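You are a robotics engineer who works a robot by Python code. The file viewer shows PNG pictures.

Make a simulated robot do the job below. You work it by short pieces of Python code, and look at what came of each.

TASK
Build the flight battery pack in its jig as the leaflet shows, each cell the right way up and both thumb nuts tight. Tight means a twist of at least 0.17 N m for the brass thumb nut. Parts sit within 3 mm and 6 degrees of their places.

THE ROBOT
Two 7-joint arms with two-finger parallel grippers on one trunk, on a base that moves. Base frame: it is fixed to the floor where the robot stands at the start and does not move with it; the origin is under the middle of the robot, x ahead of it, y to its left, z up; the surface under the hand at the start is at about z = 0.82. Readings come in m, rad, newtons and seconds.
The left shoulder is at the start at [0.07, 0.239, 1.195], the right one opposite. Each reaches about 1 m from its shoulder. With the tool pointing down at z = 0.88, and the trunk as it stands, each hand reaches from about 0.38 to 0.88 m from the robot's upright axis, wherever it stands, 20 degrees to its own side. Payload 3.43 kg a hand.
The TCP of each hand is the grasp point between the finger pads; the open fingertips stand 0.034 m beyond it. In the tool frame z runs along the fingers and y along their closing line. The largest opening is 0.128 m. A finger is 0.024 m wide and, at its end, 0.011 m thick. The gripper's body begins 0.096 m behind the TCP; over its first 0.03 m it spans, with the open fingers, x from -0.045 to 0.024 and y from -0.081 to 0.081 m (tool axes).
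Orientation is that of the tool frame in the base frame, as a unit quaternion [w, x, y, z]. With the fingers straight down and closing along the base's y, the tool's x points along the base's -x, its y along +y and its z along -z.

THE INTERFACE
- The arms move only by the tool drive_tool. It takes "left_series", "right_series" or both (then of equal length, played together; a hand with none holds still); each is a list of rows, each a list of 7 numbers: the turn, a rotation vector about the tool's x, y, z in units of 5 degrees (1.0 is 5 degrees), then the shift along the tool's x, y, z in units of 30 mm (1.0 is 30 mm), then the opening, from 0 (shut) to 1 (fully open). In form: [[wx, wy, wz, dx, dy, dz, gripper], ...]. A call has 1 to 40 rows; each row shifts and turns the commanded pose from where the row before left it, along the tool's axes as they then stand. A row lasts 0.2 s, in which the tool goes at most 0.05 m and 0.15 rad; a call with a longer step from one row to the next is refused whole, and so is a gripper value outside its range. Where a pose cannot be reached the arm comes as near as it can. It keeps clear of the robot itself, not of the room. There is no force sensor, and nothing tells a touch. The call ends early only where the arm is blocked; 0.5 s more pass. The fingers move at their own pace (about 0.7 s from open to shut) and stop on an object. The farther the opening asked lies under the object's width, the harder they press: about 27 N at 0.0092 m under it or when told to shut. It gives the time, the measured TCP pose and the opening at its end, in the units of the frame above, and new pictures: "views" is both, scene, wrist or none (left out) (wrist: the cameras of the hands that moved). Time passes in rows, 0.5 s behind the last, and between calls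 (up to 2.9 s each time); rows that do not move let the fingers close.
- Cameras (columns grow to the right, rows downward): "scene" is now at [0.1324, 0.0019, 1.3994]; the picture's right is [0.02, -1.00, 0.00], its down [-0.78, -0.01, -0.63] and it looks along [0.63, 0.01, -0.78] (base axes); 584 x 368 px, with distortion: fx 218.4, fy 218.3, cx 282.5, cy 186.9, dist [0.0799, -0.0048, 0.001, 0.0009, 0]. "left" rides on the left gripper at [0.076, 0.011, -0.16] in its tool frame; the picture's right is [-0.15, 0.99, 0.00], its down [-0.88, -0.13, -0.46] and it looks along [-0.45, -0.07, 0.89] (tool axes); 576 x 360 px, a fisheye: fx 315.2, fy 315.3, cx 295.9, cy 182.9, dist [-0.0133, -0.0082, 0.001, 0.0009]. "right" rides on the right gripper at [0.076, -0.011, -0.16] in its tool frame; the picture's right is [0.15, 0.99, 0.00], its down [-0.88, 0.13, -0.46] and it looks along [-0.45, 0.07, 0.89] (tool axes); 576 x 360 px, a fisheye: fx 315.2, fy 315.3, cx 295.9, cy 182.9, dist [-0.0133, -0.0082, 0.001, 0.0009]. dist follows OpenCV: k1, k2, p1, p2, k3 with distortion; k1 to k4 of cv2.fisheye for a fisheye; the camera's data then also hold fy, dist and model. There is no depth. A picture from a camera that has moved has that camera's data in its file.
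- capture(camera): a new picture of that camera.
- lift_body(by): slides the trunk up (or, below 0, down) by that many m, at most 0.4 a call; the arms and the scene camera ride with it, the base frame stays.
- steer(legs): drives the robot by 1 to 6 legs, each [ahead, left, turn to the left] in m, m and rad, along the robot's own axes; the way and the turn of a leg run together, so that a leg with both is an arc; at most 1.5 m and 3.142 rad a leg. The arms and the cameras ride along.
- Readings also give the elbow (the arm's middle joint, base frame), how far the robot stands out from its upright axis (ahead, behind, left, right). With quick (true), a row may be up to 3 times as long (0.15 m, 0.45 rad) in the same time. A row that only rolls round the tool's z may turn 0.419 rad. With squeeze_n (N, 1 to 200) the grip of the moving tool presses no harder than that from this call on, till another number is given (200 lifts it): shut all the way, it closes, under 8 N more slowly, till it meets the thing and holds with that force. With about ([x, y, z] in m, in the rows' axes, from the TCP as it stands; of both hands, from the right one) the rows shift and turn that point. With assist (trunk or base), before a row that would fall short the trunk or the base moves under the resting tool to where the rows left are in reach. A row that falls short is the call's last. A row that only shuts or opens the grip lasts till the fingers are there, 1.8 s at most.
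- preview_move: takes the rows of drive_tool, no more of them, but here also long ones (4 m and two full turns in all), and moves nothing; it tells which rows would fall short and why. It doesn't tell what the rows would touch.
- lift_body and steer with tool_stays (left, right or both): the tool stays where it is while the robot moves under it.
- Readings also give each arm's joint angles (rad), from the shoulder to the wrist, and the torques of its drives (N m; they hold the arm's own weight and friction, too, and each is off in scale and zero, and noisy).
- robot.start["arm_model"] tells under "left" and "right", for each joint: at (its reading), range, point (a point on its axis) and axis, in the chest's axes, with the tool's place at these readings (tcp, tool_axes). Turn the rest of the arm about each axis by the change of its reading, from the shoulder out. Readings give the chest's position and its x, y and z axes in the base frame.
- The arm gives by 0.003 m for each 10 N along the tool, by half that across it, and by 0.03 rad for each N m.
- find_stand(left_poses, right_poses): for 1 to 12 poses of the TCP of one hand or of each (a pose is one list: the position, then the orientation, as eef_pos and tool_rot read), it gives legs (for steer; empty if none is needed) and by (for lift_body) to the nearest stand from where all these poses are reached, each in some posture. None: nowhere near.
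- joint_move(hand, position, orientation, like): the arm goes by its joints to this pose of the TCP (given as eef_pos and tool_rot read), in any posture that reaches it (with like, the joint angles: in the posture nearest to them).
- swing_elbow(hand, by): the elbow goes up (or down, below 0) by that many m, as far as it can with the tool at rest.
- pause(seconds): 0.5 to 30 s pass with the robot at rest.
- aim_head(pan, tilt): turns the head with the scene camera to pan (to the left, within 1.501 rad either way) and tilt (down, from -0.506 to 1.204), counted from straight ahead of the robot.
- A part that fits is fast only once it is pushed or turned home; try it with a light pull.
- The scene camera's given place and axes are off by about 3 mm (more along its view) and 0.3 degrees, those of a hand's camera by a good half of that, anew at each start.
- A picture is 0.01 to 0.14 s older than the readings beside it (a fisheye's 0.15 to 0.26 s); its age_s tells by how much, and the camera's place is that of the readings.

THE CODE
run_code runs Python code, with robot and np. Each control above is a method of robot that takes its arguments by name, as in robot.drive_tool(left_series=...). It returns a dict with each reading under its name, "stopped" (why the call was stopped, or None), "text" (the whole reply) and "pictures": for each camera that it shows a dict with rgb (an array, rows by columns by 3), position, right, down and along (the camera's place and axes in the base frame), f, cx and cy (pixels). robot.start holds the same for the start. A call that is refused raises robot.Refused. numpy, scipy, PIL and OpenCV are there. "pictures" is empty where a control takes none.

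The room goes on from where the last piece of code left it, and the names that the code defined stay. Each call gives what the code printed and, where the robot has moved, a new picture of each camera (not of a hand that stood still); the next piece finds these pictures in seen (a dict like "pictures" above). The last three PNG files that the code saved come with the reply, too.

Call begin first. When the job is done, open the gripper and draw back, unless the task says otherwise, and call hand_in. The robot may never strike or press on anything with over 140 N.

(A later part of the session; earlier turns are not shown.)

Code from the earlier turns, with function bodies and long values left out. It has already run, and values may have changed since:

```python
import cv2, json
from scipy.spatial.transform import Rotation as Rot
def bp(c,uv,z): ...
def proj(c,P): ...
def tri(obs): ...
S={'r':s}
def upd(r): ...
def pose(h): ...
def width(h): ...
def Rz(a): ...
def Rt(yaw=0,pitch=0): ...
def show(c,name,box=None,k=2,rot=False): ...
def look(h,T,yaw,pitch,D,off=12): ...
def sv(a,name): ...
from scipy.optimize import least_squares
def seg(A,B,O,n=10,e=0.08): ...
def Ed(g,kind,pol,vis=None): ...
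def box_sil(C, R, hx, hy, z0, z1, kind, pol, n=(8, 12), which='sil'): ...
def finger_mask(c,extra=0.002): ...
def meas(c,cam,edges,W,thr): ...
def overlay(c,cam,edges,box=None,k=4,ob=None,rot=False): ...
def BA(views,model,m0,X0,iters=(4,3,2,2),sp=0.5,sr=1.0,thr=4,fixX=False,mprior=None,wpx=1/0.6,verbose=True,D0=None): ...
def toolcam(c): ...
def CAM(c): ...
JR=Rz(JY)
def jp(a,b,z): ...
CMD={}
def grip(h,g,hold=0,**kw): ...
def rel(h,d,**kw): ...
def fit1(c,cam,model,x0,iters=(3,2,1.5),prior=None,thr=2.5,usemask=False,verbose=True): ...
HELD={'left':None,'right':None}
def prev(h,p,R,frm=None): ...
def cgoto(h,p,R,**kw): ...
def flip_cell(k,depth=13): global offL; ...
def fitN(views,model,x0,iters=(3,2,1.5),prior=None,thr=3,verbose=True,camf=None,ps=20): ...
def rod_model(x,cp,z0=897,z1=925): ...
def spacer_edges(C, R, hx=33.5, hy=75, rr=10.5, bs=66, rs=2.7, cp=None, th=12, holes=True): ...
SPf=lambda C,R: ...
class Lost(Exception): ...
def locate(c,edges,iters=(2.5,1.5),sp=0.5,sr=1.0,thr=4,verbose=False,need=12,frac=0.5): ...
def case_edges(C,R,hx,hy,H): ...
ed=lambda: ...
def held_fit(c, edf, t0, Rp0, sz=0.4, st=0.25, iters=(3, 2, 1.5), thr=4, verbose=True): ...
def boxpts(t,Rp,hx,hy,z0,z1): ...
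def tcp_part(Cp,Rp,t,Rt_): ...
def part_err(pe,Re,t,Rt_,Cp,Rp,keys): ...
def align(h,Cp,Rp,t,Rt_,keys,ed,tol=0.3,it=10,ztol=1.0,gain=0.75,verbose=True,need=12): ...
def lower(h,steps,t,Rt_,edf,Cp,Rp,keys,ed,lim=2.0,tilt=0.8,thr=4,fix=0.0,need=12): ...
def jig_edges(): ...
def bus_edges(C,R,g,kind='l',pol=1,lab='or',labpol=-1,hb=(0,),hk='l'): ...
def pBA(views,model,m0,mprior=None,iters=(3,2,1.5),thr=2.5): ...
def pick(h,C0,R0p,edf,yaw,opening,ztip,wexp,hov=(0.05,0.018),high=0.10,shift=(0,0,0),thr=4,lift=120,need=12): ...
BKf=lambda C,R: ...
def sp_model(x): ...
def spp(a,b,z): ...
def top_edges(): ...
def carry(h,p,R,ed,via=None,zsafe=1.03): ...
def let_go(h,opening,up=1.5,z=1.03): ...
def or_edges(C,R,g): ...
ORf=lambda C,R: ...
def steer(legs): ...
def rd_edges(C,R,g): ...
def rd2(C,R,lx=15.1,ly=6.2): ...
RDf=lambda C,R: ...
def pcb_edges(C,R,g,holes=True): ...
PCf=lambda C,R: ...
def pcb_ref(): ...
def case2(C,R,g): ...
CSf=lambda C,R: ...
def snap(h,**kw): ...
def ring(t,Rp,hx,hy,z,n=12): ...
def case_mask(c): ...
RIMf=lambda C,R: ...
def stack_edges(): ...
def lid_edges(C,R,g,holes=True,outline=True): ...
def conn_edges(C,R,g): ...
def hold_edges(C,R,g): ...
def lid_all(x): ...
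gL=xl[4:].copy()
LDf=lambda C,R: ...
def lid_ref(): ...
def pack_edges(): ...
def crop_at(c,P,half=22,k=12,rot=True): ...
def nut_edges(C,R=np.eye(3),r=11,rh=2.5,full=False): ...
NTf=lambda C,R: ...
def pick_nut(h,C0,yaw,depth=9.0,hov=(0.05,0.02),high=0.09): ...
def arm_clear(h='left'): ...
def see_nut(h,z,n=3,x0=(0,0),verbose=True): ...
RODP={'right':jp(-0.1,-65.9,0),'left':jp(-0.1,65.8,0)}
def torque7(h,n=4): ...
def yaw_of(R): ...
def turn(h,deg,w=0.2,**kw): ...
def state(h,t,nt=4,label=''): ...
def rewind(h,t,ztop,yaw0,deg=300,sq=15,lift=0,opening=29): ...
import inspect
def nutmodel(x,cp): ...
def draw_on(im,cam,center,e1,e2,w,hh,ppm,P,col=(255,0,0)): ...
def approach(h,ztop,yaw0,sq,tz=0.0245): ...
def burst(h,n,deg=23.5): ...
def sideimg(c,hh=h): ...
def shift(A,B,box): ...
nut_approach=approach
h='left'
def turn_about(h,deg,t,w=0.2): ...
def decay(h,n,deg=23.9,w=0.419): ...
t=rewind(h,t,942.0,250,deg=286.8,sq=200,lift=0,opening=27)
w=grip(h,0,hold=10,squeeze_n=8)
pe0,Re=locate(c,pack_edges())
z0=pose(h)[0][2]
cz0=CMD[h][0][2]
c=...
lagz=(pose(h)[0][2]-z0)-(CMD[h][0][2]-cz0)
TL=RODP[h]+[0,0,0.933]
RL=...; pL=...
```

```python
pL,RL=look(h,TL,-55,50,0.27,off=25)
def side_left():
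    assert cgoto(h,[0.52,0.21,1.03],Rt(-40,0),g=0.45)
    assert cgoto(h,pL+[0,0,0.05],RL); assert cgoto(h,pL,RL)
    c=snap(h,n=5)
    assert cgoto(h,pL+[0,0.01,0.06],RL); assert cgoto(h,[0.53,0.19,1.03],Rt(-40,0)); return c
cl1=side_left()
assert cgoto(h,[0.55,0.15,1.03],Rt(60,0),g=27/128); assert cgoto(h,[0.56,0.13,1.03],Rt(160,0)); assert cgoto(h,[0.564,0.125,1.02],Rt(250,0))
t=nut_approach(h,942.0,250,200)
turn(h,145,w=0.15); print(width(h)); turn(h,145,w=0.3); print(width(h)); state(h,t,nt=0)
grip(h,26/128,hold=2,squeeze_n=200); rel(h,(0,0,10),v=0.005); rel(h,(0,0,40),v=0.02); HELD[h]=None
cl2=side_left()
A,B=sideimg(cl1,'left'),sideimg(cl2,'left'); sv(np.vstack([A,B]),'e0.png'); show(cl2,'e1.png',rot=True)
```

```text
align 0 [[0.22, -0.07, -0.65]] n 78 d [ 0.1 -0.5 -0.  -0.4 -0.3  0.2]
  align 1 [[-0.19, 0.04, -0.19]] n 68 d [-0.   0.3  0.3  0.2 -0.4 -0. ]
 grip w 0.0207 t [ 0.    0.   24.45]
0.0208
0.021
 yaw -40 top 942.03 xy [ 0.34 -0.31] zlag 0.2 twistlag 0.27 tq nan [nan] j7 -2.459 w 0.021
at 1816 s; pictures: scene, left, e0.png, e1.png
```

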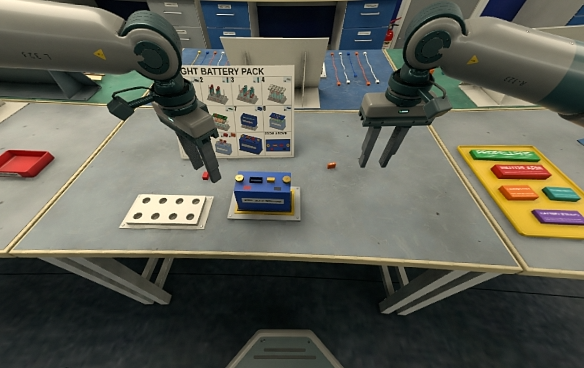

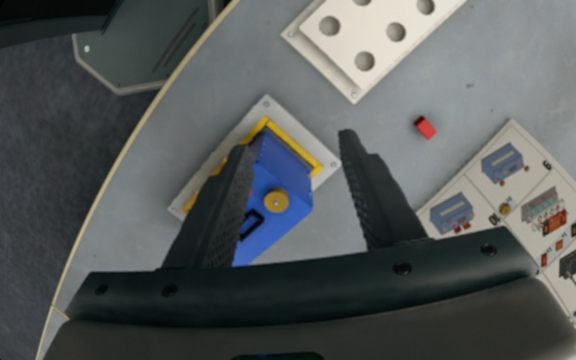

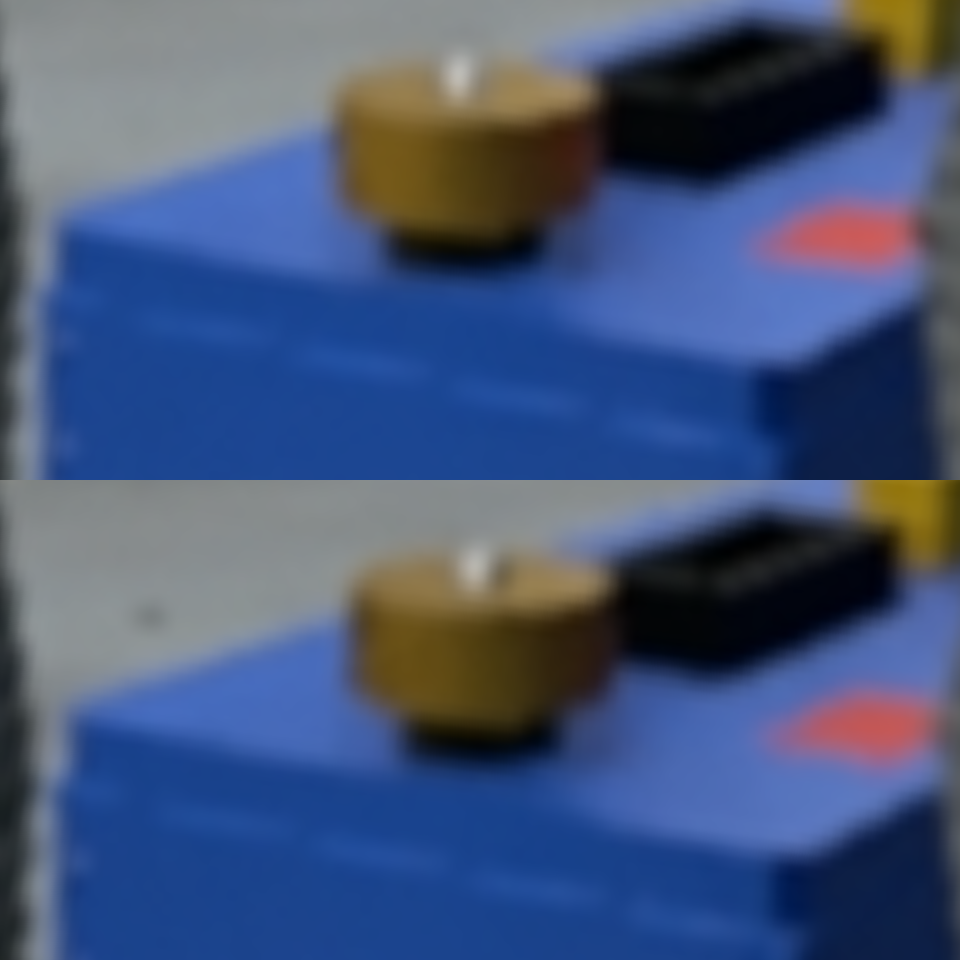

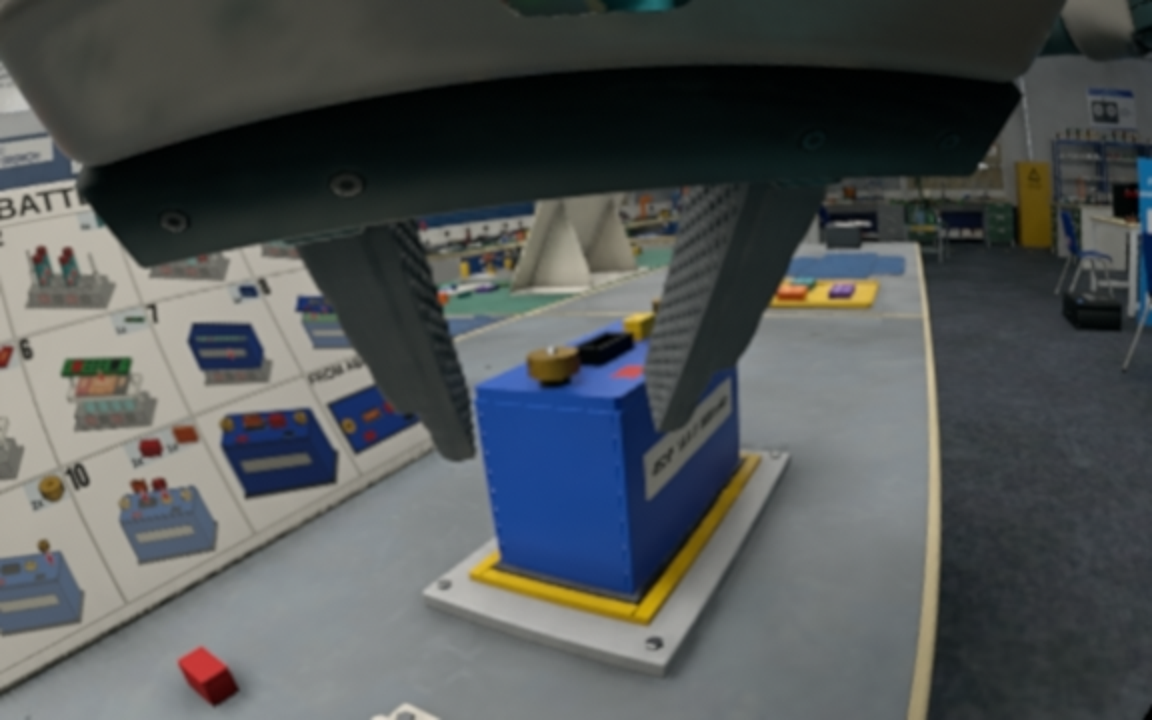

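```python
print('nut',shift(A,B,(310,40,600,280)),'holder',shift(A,B,(620,31,900,200)),'mark',shift(A,B,(740,190,900,290)),'corner',shift(A,B,(40,150,250,290)))
CAP0=np.array([0.670,0.269,0.83]); FUS0=np.array([0.717,-0.174,0.83])
assert cgoto('left',[0.58,0.30,1.03],Rt(0,0),g=0.6)
h='right'
assert cgoto(h,[0.55,-0.06,1.03],Rt(60,0),g=29/128)
t=nut_approach(h,942.0,60,200)
o3=burst(h,12); state(h,t,nt=0)
grip(h,29/128,hold=2,squeeze_n=200); rel(h,(0,0,10),v=0.005); rel(h,(0,0,50),v=0.02); HELD[h]=None
turn(h,-222,w=0.35); assert cgoto(h,[0.60,-0.2,1.03],Rt(0,0),g=0.6)
print(S['r']['right_joint angles'])
```

```text
nut (np.float64(1.1666666666666667), np.float64(0.75)) holder (np.float64(1.25), np.float64(0.9166666666666666)) mark (np.float64(1.4166666666666667), np.float64(0.9166666666666666)) corner (np.float64(1.0833333333333333), np.float64(0.75))
  align 2 [[0.09, -0.34, -0.77]] n 50 d [-0.6  0.3 -0.1  0.4  0.4  0.3]
  align 0 [[0.11, -0.33, -0.21]] n 48 d [ 0.1 -0.2 -0.3 -0.3 -0.4  0.1]
 grip w 0.021 t [ 0.    0.   25.36]
 tq [0.37 0.31 0.37 0.24 0.29 0.33 0.25 0.41 0.19 0.31 0.25 0.32] mean 0.303 | lag [0.08 0.17 0.25 0.13 0.49 0.29 0.33 0.17 0.28 0.12 0.16 0.23] mean 0.22
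 yaw 138 top 940.78 xy [ 0.49 -0.59] zlag -0.2 twistlag 0.10 tq nan [nan] j7 2.265 w 0.0208
[1.567, 0.714, -1.358, 1.883, -1.51, 1.763, -1.969]
at 1846 s; pictures: scene, right, left
```

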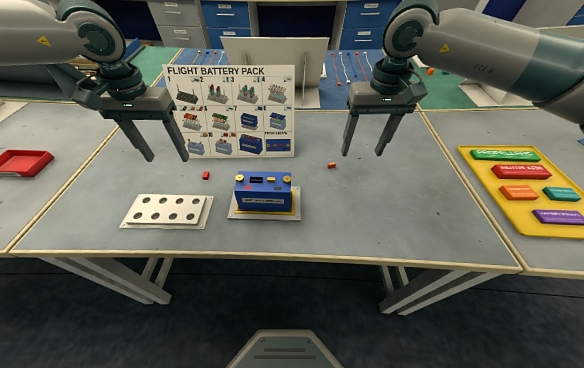

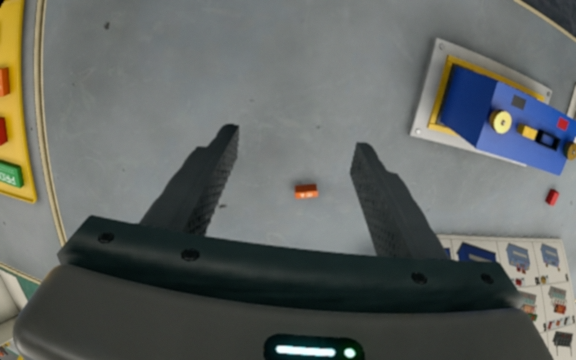

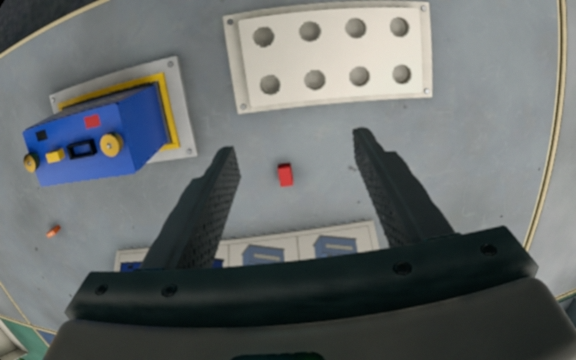

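```python
VC=[];VF=[]
h='left'
for yw,pt in ((0,25),(-45,30),(40,5),(85,0)):
    p,R=look(h,CAP0,yw,pt,0.235,off=14); print(yw,pt,'tip',np.round(p+R@[0,0,0.034],3),'cam',np.round(p+R@[0.076,0.011,-0.16],3))
    if cgoto(h,p,R,g=0.5): VC.append(snap(h,n=3))
cgoto(h,[0.62,0.28,1.0],Rt(0,0))
h='right'
for yw,pt in ((0,25),(45,30),(-40,10),(-90,0)):
    p,R=look(h,FUS0,yw,pt,0.235,off=14); print(yw,pt,'tip',np.round(p+R@[0,0,0.034],3),'cam',np.round(p+R@[0.076,-0.011,-0.16],3))
    if cgoto(h,p,R,g=0.5): VF.append(snap(h,n=3))
def crops(V,P,s=40,k=4):
    out=[]
    for c in V:
        u=proj(CAM(c),np.array([P]))[0].astype(int); im=cv2.getRectSubPix(c['rgb'],(2*s,2*s),(float(u[0]),float(u[1]))); out.append(cv2.resize(im,None,fx=k,fy=k,interpolation=cv2.INTER_CUBIC)[::-1,::-1])
    return np.hstack(out)
sv(np.vstack([crops(VC,CAP0),crops(VF,FUS0)]),'f0.png')
```

```text
0 25 tip [0.673 0.27  0.869] cam [0.522 0.281 1.013]
-45 30 tip [0.67  0.27  0.869] cam [0.563 0.393 0.999]
40 5 tip [0.682 0.28  0.866] cam [0.604 0.229 1.052]
85 0 tip [0.671 0.288 0.864] cam [0.653 0.213 1.058]
0 25 tip [ 0.72  -0.175  0.869] cam [ 0.569 -0.186  1.013]
45 30 tip [ 0.717 -0.175  0.869] cam [ 0.61  -0.298  0.999]
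-40 10 tip [ 0.726 -0.183  0.867] cam [ 0.636 -0.122  1.045]
-90 0 tip [ 0.716 -0.193  0.864] cam [ 0.705 -0.117  1.058]
at 1871 s; pictures: scene, right, left, f0.png
```

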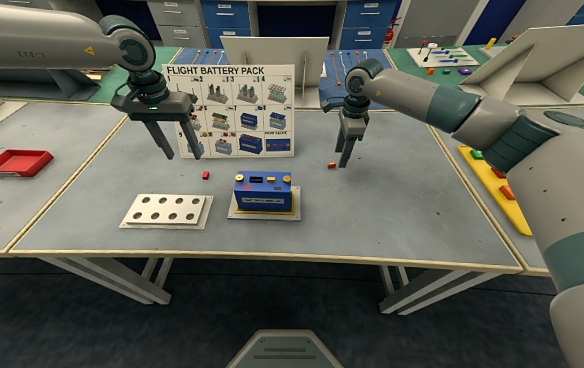

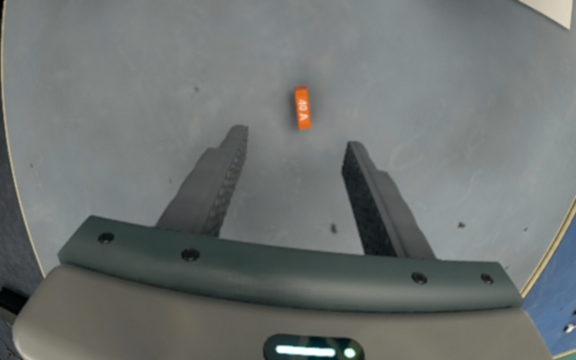

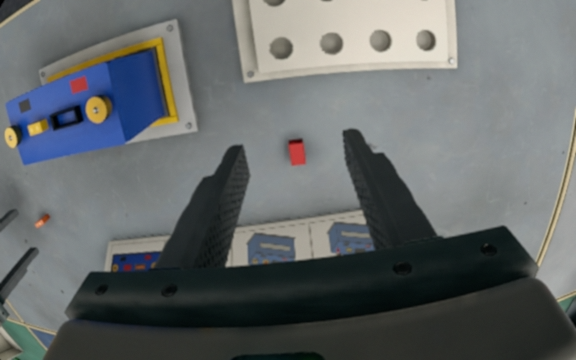

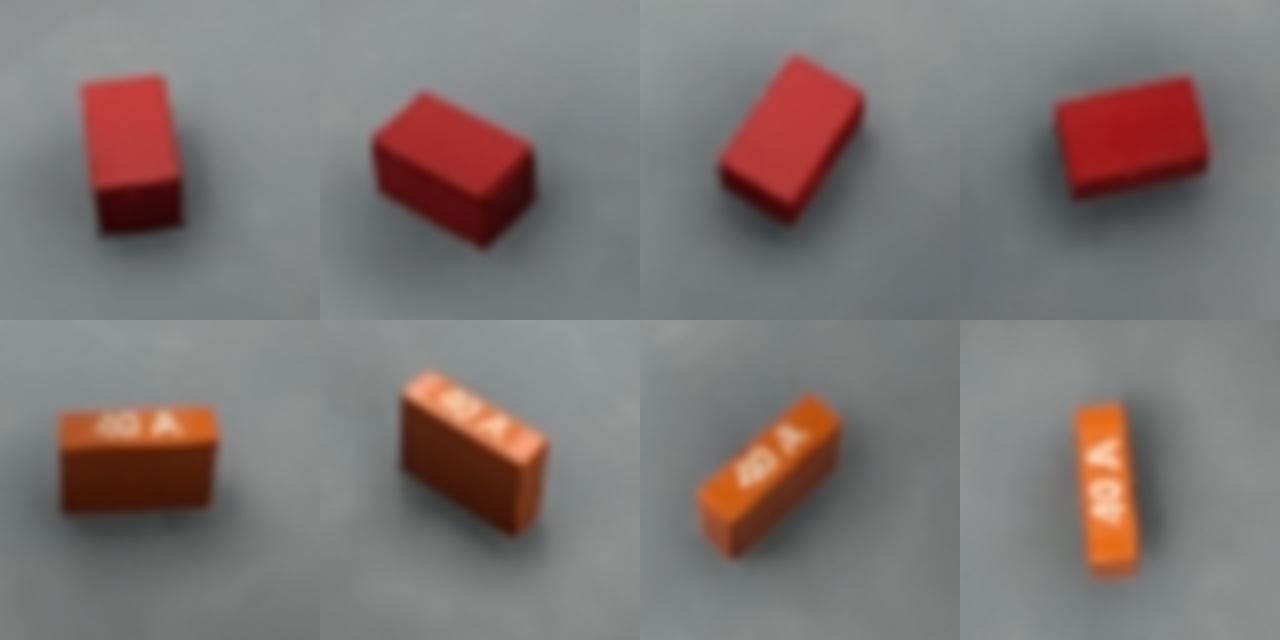

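```python
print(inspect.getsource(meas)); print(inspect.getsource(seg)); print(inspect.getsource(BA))
def blob(c,P,kind):
    u=proj(CAM(c),np.array([P]))[0].astype(int); im=c['rgb'].astype(float); m=(im[...,0]-im[...,2]>25); yy,xx=np.nonzero(m); k=(np.abs(xx-u[0])<35)&(np.abs(yy-u[1])<35)
    return np.array([xx[k].mean(),yy[k].mean()])
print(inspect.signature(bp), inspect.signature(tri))
for V,P in ((VC,CAP0),(VF,FUS0)):
    us=[blob(c,P,0) for c in V]
    f=lambda x:np.concatenate([proj(CAM(c),np.array([x]))[0]-u for c,u in zip(V,us)])
    s=least_squares(f,P); print(np.round(s.x*1e3,1),np.round(s.fun,1))
```

```text
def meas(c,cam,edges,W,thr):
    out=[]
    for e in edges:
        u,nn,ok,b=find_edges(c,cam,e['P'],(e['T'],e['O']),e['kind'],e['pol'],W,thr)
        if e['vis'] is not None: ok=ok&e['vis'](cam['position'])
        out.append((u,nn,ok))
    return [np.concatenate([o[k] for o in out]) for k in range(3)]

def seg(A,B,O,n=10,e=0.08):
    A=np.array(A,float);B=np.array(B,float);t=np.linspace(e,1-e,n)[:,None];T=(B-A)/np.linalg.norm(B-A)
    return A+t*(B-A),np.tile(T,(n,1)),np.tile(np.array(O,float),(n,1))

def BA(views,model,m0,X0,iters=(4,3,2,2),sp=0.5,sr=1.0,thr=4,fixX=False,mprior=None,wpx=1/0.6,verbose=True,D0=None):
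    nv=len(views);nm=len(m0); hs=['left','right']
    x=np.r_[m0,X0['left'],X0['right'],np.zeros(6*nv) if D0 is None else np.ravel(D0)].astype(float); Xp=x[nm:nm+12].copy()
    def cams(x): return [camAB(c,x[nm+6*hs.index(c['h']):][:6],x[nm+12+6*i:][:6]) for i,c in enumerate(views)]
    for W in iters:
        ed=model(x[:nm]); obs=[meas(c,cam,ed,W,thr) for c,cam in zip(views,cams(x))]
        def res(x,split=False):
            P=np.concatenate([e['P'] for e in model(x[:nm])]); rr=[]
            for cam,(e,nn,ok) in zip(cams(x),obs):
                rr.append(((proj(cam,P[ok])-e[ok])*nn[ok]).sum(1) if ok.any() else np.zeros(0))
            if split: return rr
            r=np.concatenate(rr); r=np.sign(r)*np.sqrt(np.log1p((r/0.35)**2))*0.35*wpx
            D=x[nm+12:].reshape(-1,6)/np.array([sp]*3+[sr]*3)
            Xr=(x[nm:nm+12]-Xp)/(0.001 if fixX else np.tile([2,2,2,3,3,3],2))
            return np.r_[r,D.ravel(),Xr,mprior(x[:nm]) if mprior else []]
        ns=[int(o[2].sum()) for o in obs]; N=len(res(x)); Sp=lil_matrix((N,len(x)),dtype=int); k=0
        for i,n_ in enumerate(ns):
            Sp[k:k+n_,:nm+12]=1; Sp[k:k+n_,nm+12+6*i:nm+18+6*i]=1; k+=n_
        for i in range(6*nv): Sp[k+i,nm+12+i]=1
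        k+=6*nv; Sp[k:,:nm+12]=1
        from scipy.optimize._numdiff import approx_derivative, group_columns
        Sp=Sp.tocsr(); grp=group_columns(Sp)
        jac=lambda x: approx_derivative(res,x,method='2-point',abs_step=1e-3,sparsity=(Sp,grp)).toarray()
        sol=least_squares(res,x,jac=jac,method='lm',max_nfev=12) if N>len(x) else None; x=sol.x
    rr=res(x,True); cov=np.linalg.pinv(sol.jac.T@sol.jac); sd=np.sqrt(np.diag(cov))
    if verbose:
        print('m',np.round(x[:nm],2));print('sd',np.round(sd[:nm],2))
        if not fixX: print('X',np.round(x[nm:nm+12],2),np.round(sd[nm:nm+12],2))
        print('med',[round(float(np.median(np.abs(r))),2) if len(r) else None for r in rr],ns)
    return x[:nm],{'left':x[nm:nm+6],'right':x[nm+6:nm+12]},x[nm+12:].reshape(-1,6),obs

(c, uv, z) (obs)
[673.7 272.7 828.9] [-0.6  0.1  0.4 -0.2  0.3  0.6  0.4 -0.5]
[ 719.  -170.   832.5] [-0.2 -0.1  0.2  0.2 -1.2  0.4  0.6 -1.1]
at 1871 s; pictures: none, as the robot has not moved
```

```python
def block(C,R,hx,hy,ht,kind,pol=-1,n=(5,8)):
    # C: centre of the TOP face; long axis = local y
    out=box_sil(C,R,hx*1e-3,hy*1e-3,-ht*1e-3,0,kind,pol,n)
    for sx in (1,-1):
        for sy in (1,-1):
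            A=C+R@np.array([sx*hx,sy*hy,0])*1e-3; B=A+R@np.array([0,0,-ht*1e-3]); Ox=R@np.array([sx,0,0.]); Oy=R@np.array([0,sy,0.])
            for O,O2 in ((Ox,Oy),(Oy,Ox)):
                out.append(Ed(seg(A,B,O,3,e=0.25),kind,pol,(lambda cp,A=A,O=O,O2=O2:((cp-A)@O<0)and((cp-A)@O2>0))))
    return out
ZT=819.7
def bm(kind): return lambda x:block(np.array([x[0],x[1],ZT+x[5]])*1e-3,Rz(x[2]),x[3],x[4],x[5],kind)
def yaw0(c,P,z):
    u=proj(CAM(c),np.array([P]))[0].astype(int); im=c['rgb'].astype(float); m=(im[...,0]-im[...,2]>25); yy,xx=np.nonzero(m); k=(np.abs(xx-u[0])<35)&(np.abs(yy-u[1])<35)
    Q=np.array([bp(CAM(c),(a,b),z) for a,b in zip(xx[k],yy[k])])[:,:2]; w,v=np.linalg.eigh(np.cov(Q.T)); d=v[:,1]; return (np.degrees(np.arctan2(d[1],d[0]))-90+90)%180-90
yc=yaw0(VC[3],CAP0,0.83); yf=yaw0(VF[3],FUS0,0.835); print(yc,yf)
xc,obc=pBA(VC,bm('red'),[673.7,272.7,yc,7.6,12.6,16],iters=(4,3,2,1.5))
xf,obf=pBA(VF,bm('or'),[719,-170,yf,4.5,14.5,22],iters=(4,3,2,1.5))
def ovs(V,ed,obs,P,s=32,k=5):
    out=[]
    for c,o in zip(V,obs):
        u=proj(CAM(c),np.array([P]))[0].astype(int); out.append(overlay(c,CAM(c),ed,box=(u[0]-s,u[1]-s,u[0]+s,u[1]+s),k=k,ob=o,rot=True))
    return np.hstack(out)
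sv(np.vstack([ovs(VC,bm('red')(xc),obc,np.r_[xc[:2],829]*1e-3),ovs(VF,bm('or')(xf),obf,np.r_[xf[:2],832]*1e-3)]),'f1.png')
```

```text
-89.02172192031276 13.747555689451431
m [673.85 272.6  -90.83   7.64  12.52  14.86]
sd [0.32 0.3  0.46 0.08 0.1  0.33]
med [0.17, 0.06, 0.1, 0.12] [32, 32, 32, 32]
m [ 719.42 -169.62   14.02    4.14   14.1    20.53]
sd [0.32 0.3  0.49 0.1  0.09 0.34]
med [0.15, 0.18, 0.13, 0.16] [32, 32, 32, 32]
at 1871 s; pictures: f1.png
```

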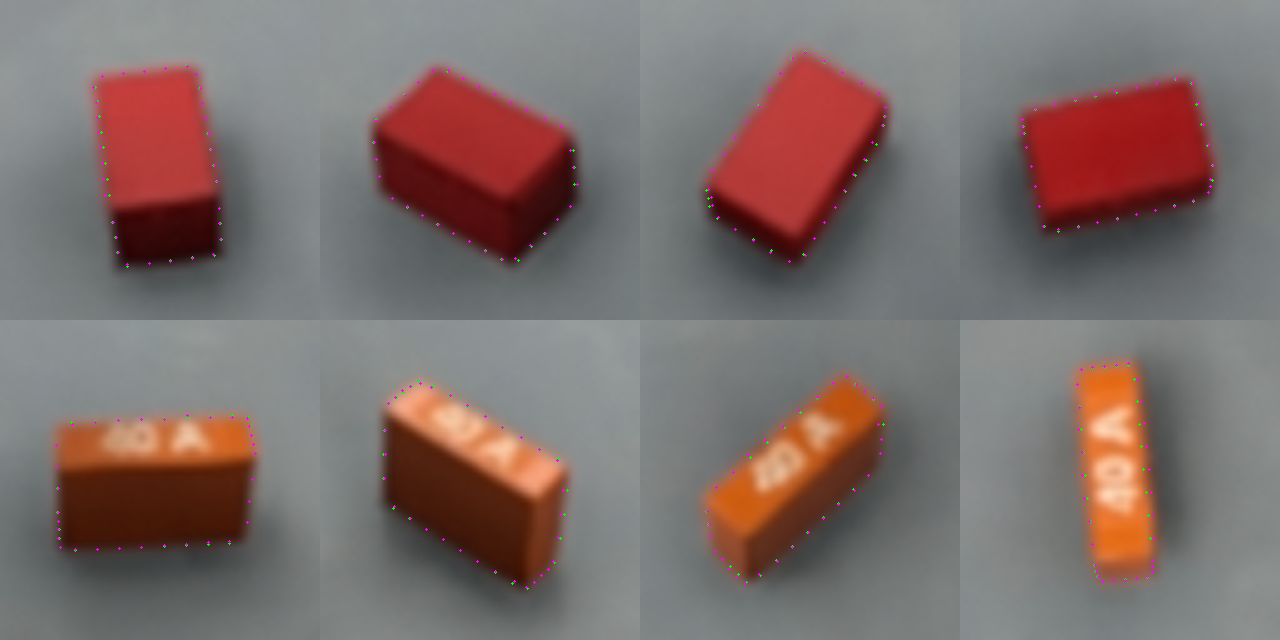

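```python
CPf=lambda C,R:block(C,R,xc[3],xc[4],xc[5],'red',n=(8,12))
FUf=lambda C,R:block(C,R,xf[3],xf[4],xf[5],'or',n=(6,12))
h='left'; HELD[h]=None
C0=np.array([xc[0],xc[1],ZT+xc[5]])*1e-3; R0p=Rz(xc[2])
tC,RC,c,ob=pick(h,C0,R0p,CPf,xc[2]+90,34,0.8238,14.0,hov=(0.05,0.018),high=0.11,lift=140,need=10)
print(np.round(RC,3)); sv(overlay(c,toolcam(c),CPf(tC,RC),box=(240,110,350,210),k=8,ob=ob),'g0.png')
```

```text
hover 0.05 err [ 0.31 -0.44 -0.84] [ 0.05  0.15 -0.27] d [-0.3  0.2 -0.2  0.2  0.3  0.1] n 44
 hover 0.018 err [-0.47 -0.31 -0.14] [ 0.08 -0.2   0.26] d [-0.1 -0.6 -0.2 -0.5  0.1 -0.2] n 46
 down err [-0.2  -0.72  0.03] [ 0.1  -0.18  0.22]
 width 0.015 t0 [-0.12  0.68 23.28]
 fit [-0.27  1.29 -0.11  0.    0.02 -1.05] n 14 / 104 med 0.28
 fit [-0.54  1.45 -0.1   0.    0.02 -1.87] n 14 / 104 med 0.29
 in hand [-0.66  1.45 23.2 ] w 0.015
[[-0.029 -1.    -0.003]
 [-1.     0.029  0.002]
 [-0.002  0.003 -1.   ]]
at 1883 s; pictures: scene, left, g0.png
```

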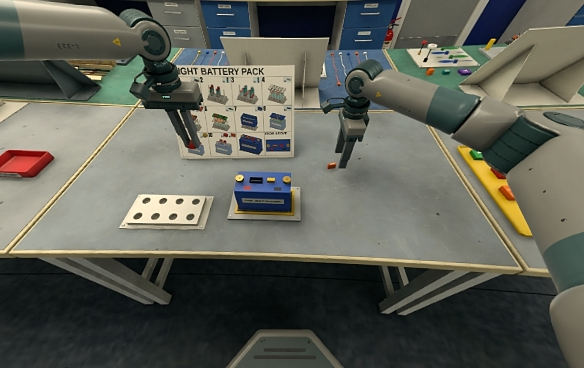

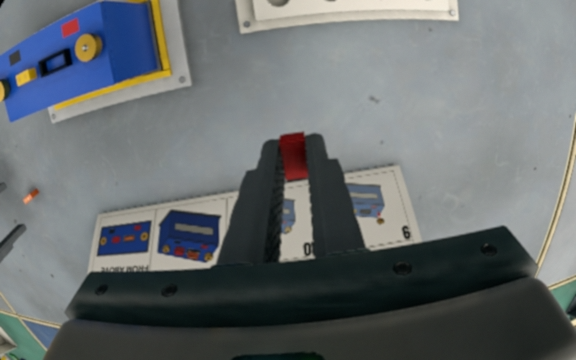

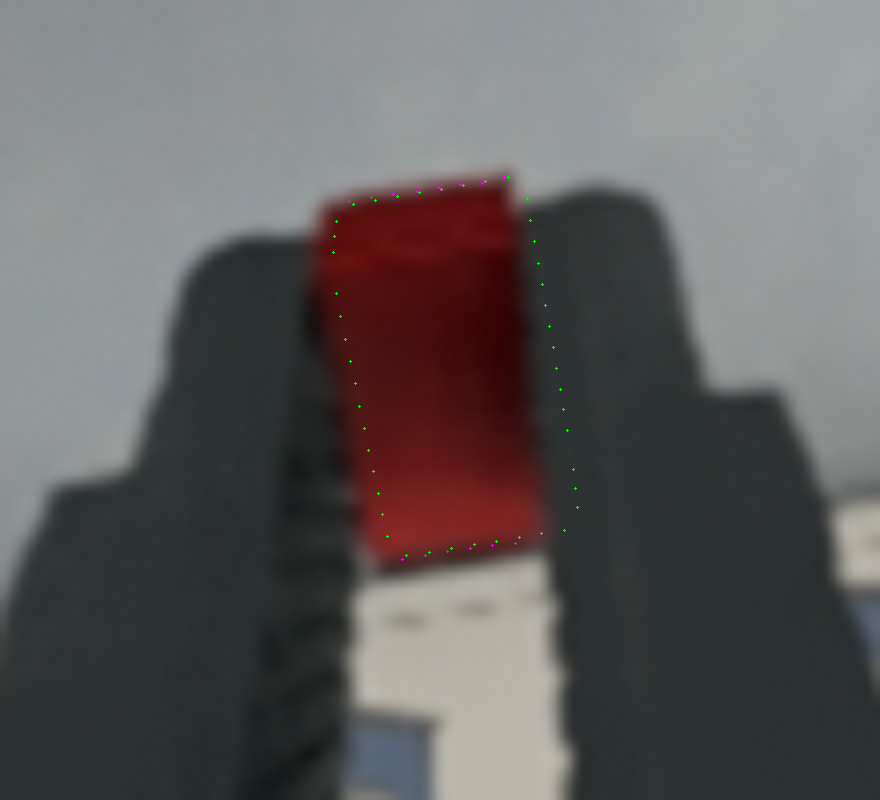

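```python
RC=np.array([[0,-1,0],[-1,0,0],[0,0,-1.]]); tC=np.array([-0.0004,0,0.0232])
def held_x(c,edf,t0,Rp0,thr=4,extra=0.0):
    cc=dict(c); finger_mask(cc,extra=extra)
    x,ob=fit1(cc,toolcam(c),lambda x:edf(t0+np.array([x[0],0,x[1]])*1e-3,Rp0),np.zeros(2),iters=(3,2,1.5),prior=lambda x:[x[1]/0.4],thr=thr,usemask=True,verbose=True)
    return t0+np.array([x[0],0,x[1]])*1e-3,ob
HELD[h]=boxpts(tC,RC,8.2e-3,13.2e-3,-15.5e-3,0) if 'e-3' not in inspect.getsource(boxpts) else boxpts(tC,RC,8.2,13.2,-15.5,0)
assert cgoto(h,[0.64,0.25,1.04],Rt(40,0)); 
c=snap(h,n=3); t1,ob=held_x(c,CPf,tC,RC); print(t1*1e3); A=overlay(c,toolcam(c),CPf(t1,RC),box=(260,120,330,195),k=8,ob=ob)
CONN=jp(gL[8],gL[9],928.2)
Cp=CONN+[0,0,0.015+0.012+0.004]; p,R=tcp_part(Cp,JR,tC,RC); print(yaw_of(R))
carry(h,p,R,pack_edges,zsafe=1.04)
c=snap(h,n=3); t2,ob=held_x(c,CPf,tC,RC); print(t2*1e3); B=overlay(c,toolcam(c),CPf(t2,RC),box=(260,120,330,195),k=8,ob=ob)
sv(np.hstack([A,B]),'g1.png')
```

```text
 fit [-0.06 -0.1 ] n 14 / 104 med 0.2
[-0.4628  0.     23.1   ]
88.01823411991013
 locate [-0.04 -0.3  -0.01 -0.32 -0.34  0.19] 107 of 141 med 0.18
 locate [-0.02  0.28 -0.12  0.4  -0.47  0.64] 95 of 114 med 0.18
 fit [-0.99 -0.  ] n 7 / 104 med 0.16
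[-1.3935  0.     23.2   ]
at 1891 s; pictures: scene, left, g1.png
```

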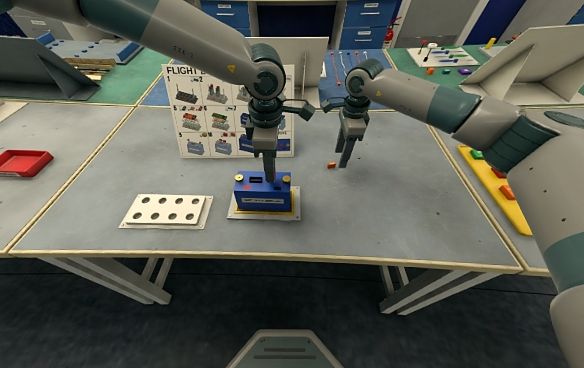

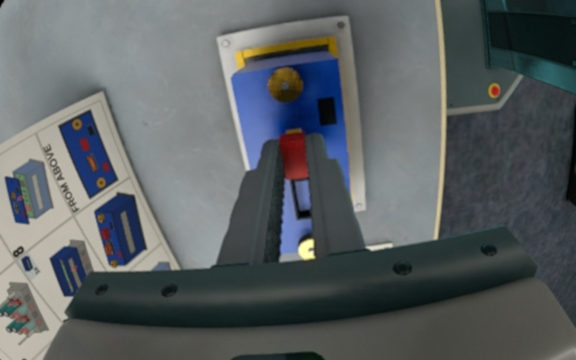

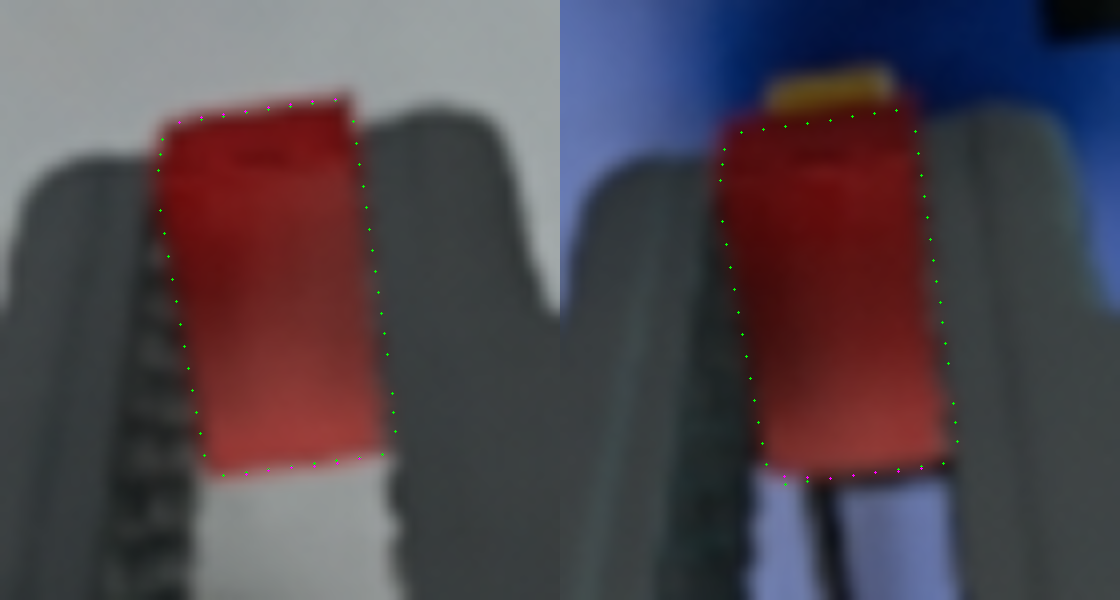

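```python
tC=np.array([-0.00045,0,0.0231]); HELD[h]=boxpts(tC,RC,8.5,13.5,-15.5,0)
KC=[[0,-12,-15],[0,12,-15]]
Cp=CONN+[0,0,0.015+0.012+0.0025]
good,c,pe,Re,E=align(h,Cp,JR,tC,RC,KC,pack_edges,tol=0.3,it=8)
ok,c,pe,Re=lower(h,[1.5,1.2,1.2,1.2,1.5,1.5,1.5,1.5,1.5,1.5],tC,RC,None,Cp,JR,KC,pack_edges,lim=1.8,tilt=30,fix=0.5)
print(ok); show(c,'g2.png',box=(220,60,380,240),k=5)
```

```text
align 3 [[-0.19, 0.08, -0.34], [-0.27, 0.08, -0.39]] n 93 d [-0.5  0.9  0.6  1.   0.1  0.9]
  down 1.5 lag z 0.7 z 956.5 xy [[-0.08, 0.54], [-0.17, 0.54]] slip [0. 0. 0.] tilt [0. 0. 0.] w 0.015
  down 1.2 lag z 0.1 z 954.7 xy [[0.02, -0.18], [-0.08, -0.18]] slip [0. 0. 0.] tilt [0. 0. 0.] w 0.015
  down 1.2 lag z 0.7 z 954.1 xy [[0.1, 0.23], [-0.01, 0.23]] slip [0. 0. 0.] tilt [0. 0. 0.] w 0.015
  down 1.2 lag z 0.6 z 952.8 xy [[-0.3, 0.01], [-0.38, 0.01]] slip [0. 0. 0.] tilt [0. 0. 0.] w 0.015
  down 1.5 lag z 0.2 z 950.9 xy [[-0.16, 0.28], [-0.24, 0.28]] slip [0. 0. 0.] tilt [0. 0. 0.] w 0.015
  down 1.5 lag z 0.7 z 949.9 xy [[-0.08, -0.16], [-0.16, -0.16]] slip [0. 0. 0.] tilt [0. 0. 0.] w 0.015
  down 1.5 lag z 0.5 z 948.2 xy [[-0.01, 0.2], [-0.09, 0.2]] slip [0. 0. 0.] tilt [0. 0. 0.] w 0.015
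  down 1.5 lag z 0.0 z 946.2 xy [[0.3, -0.41], [0.21, -0.41]] slip [0. 0. 0.] tilt [0. 0. 0.] w 0.015
  down 1.5 lag z -0.2 z 944.5 xy [[0.48, -0.49], [0.4, -0.49]] slip [0. 0. 0.] tilt [0. 0. 0.] w 0.015
  down 1.5 lag z 0.3 z 943.5 xy [[-0.26, -0.43], [-0.36, -0.43]] slip [0. 0. 0.] tilt [0. 0. 0.] w 0.015
True
at 1906 s; pictures: scene, left, g2.png
```

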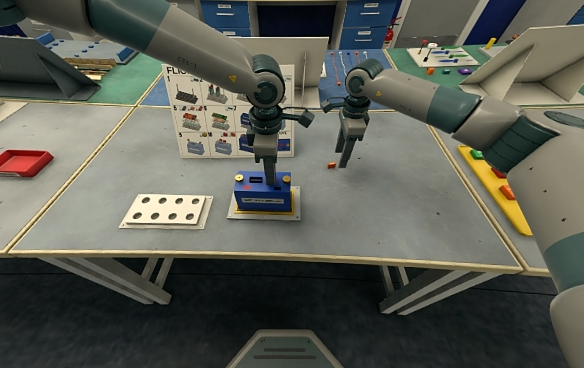

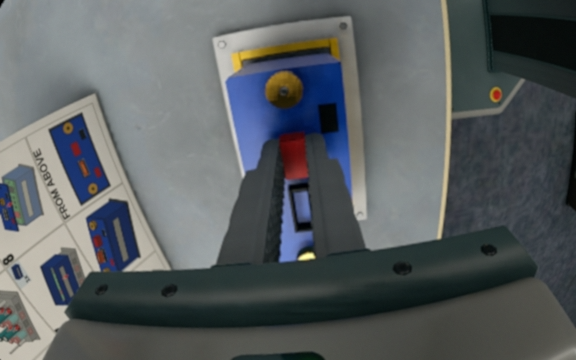

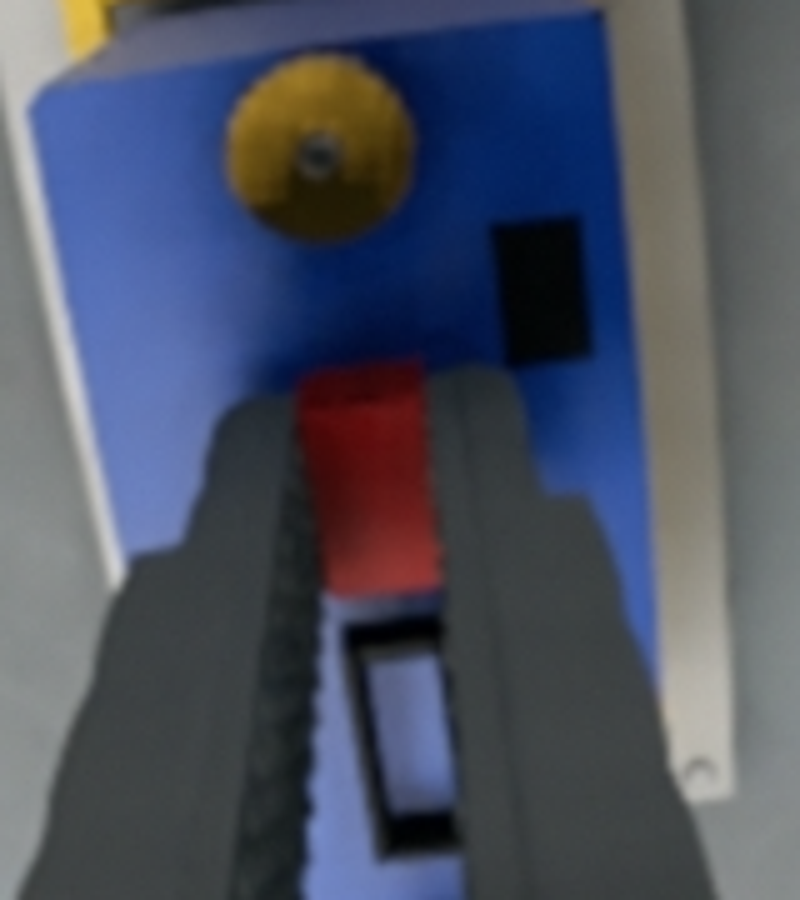

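```python
ok,c,pe,Re=lower(h,[1.2,1.2,1.2,1.2,1.2,1.0],tC,RC,None,Cp,JR,KC,pack_edges,lim=4.3,tilt=30,fix=0.3)
t3,ob=held_x(c,CPf,tC,RC); print(t3*1e3)
zseat=(pe+Re@tC)[2]; lag=(pe[2]-CMD[h][0][2])*1e3; print('lag',lag)
def pulltest(h,t,steps):
    for s_ in steps:
        rel(h,(0,0,s_),v=0.003); c=snap(h,n=1); pe,Re=locate(c,pack_edges())
        print('  up',s_,'z %.1f'%((pe+Re@t)[2]*1e3),'reading %.1f'%((pose(h)[0]+Re@t)[2]*1e3),'lag %.1f'%((pe[2]-CMD[h][0][2])*1e3))
    return c,pe,Re
c,pe,Re=pulltest(h,tC,[lag-1,1.0,0.8,0.8])
```

```text
down 1.2 lag z 0.4 z 942.7 xy [[0.23, 0.21], [0.14, 0.21]] slip [0. 0. 0.] tilt [0. 0. 0.] w 0.015
  down 1.2 lag z 1.6 z 942.7 xy [[0.26, 0.26], [0.17, 0.26]] slip [0. 0. 0.] tilt [0. 0. 0.] w 0.015
  down 1.2 lag z 2.8 z 942.7 xy [[0.22, 0.27], [0.13, 0.27]] slip [0. 0. 0.] tilt [0. 0. 0.] w 0.015
  down 1.2 lag z 4.0 z 942.7 xy [[0.18, 0.24], [0.08, 0.24]] slip [0. 0. 0.] tilt [0. 0. 0.] w 0.015
  down 1.2 lag z 5.2 z 942.7 xy [[0.19, 0.23], [0.09, 0.23]] slip [0. 0. 0.] tilt [0. 0. 0.] w 0.015
 fit [ 0.54 -0.04] n 12 / 104 med 0.2
[ 0.0928  0.     23.063 ]
lag 4.9320787263076316
  up 3.9320787263076316 z 942.7 reading 942.0 lag 1.0
  up 1.0 z 942.7 reading 942.0 lag 0.0
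  up 0.8 z 942.7 reading 942.0 lag -0.7
  up 0.8 z 942.7 reading 942.0 lag -1.6
at 1914 s; pictures: scene
```

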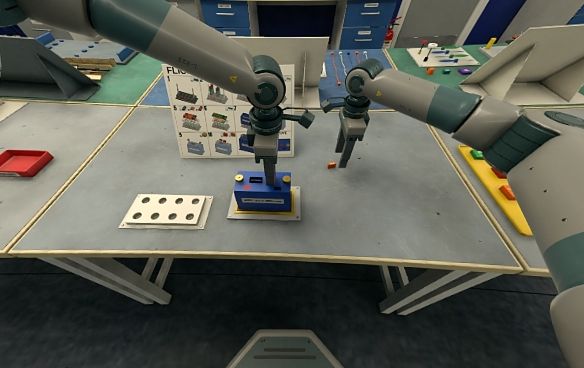

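```python
c,pe,Re=pulltest(h,tC,[0.6,0.5])
show(c,'g3.png',box=(220,60,380,240),k=5)
```

```text
up 0.6 z 942.7 reading 942.0 lag -2.2
  up 0.5 z 942.7 reading 942.0 lag -2.7
at 1916 s; pictures: scene, g3.png
```

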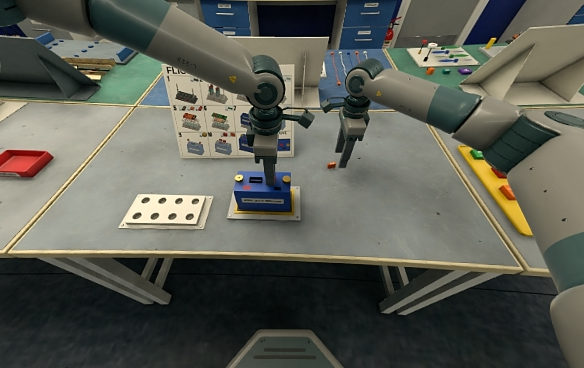

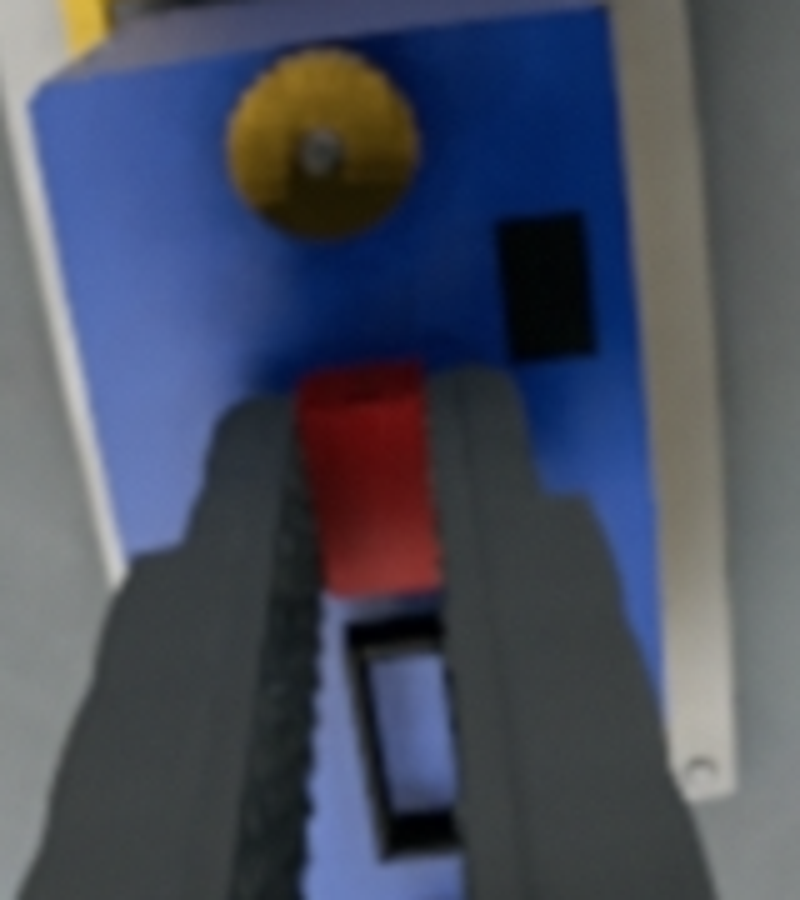

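```python
rel(h,(0,0,-4.0),v=0.003)
let_go(h,28,up=1.0,z=1.03)
cC=snap(h,n=3); show(cC,'h0.png',box=(200,20,400,220),k=5)
assert cgoto(h,[0.55,0.33,1.04],Rt(40,0))
h='right'; HELD[h]=None
C0=np.array([xf[0],xf[1],ZT+xf[5]])*1e-3; R0p=Rz(xf[2])
tF,RF,c,ob=pick(h,C0,R0p,FUf,xf[2]-90,28,0.8312,7.5,hov=(0.05,0.018),high=0.08,lift=140,need=10)
print(np.round(RF,3))
RF=np.round(RF); tF[1]=0
tF2,ob=held_x(c,FUf,tF,RF); print(tF2*1e3)
sv(overlay(c,toolcam(c),FUf(tF2,RF),box=(250,110,340,200),k=9,ob=ob),'h1.png')
```

```text
hover 0.05 err [0.24 0.88 0.19] [ 0.09 -0.23  0.17] d [-0.   0.4 -0.2  0.5 -0.1  0.1] n 42
 hover 0.018 err [-0.48 -0.27  0.29] [-0.06 -0.25  0.13] d [ 0.5  0.5 -0.1  0.4 -0.4  0.2] n 42
 down err [-0.1  -0.66 -0.52] [ 0.02 -0.21  0.2 ]
 width 0.0079 t0 [ 0.63  0.17 24.45]
 fit [-0.37  0.34  0.02 -0.01 -0.   -0.04] n 13 / 96 med 0.11
 fit [-0.26  0.86  0.04 -0.   -0.01 -2.91] n 14 / 96 med 0.16
 in hand [ 0.36  0.86 24.87] w 0.0079
[[ 0.047  0.999 -0.   ]
 [ 0.999 -0.047  0.004]
 [ 0.004 -0.    -1.   ]]
 fit [-0.01  0.  ] n 15 / 96 med 0.2
[ 0.351   0.     24.8771]
at 1938 s; pictures: scene, right, left, h0.png, h1.png
```

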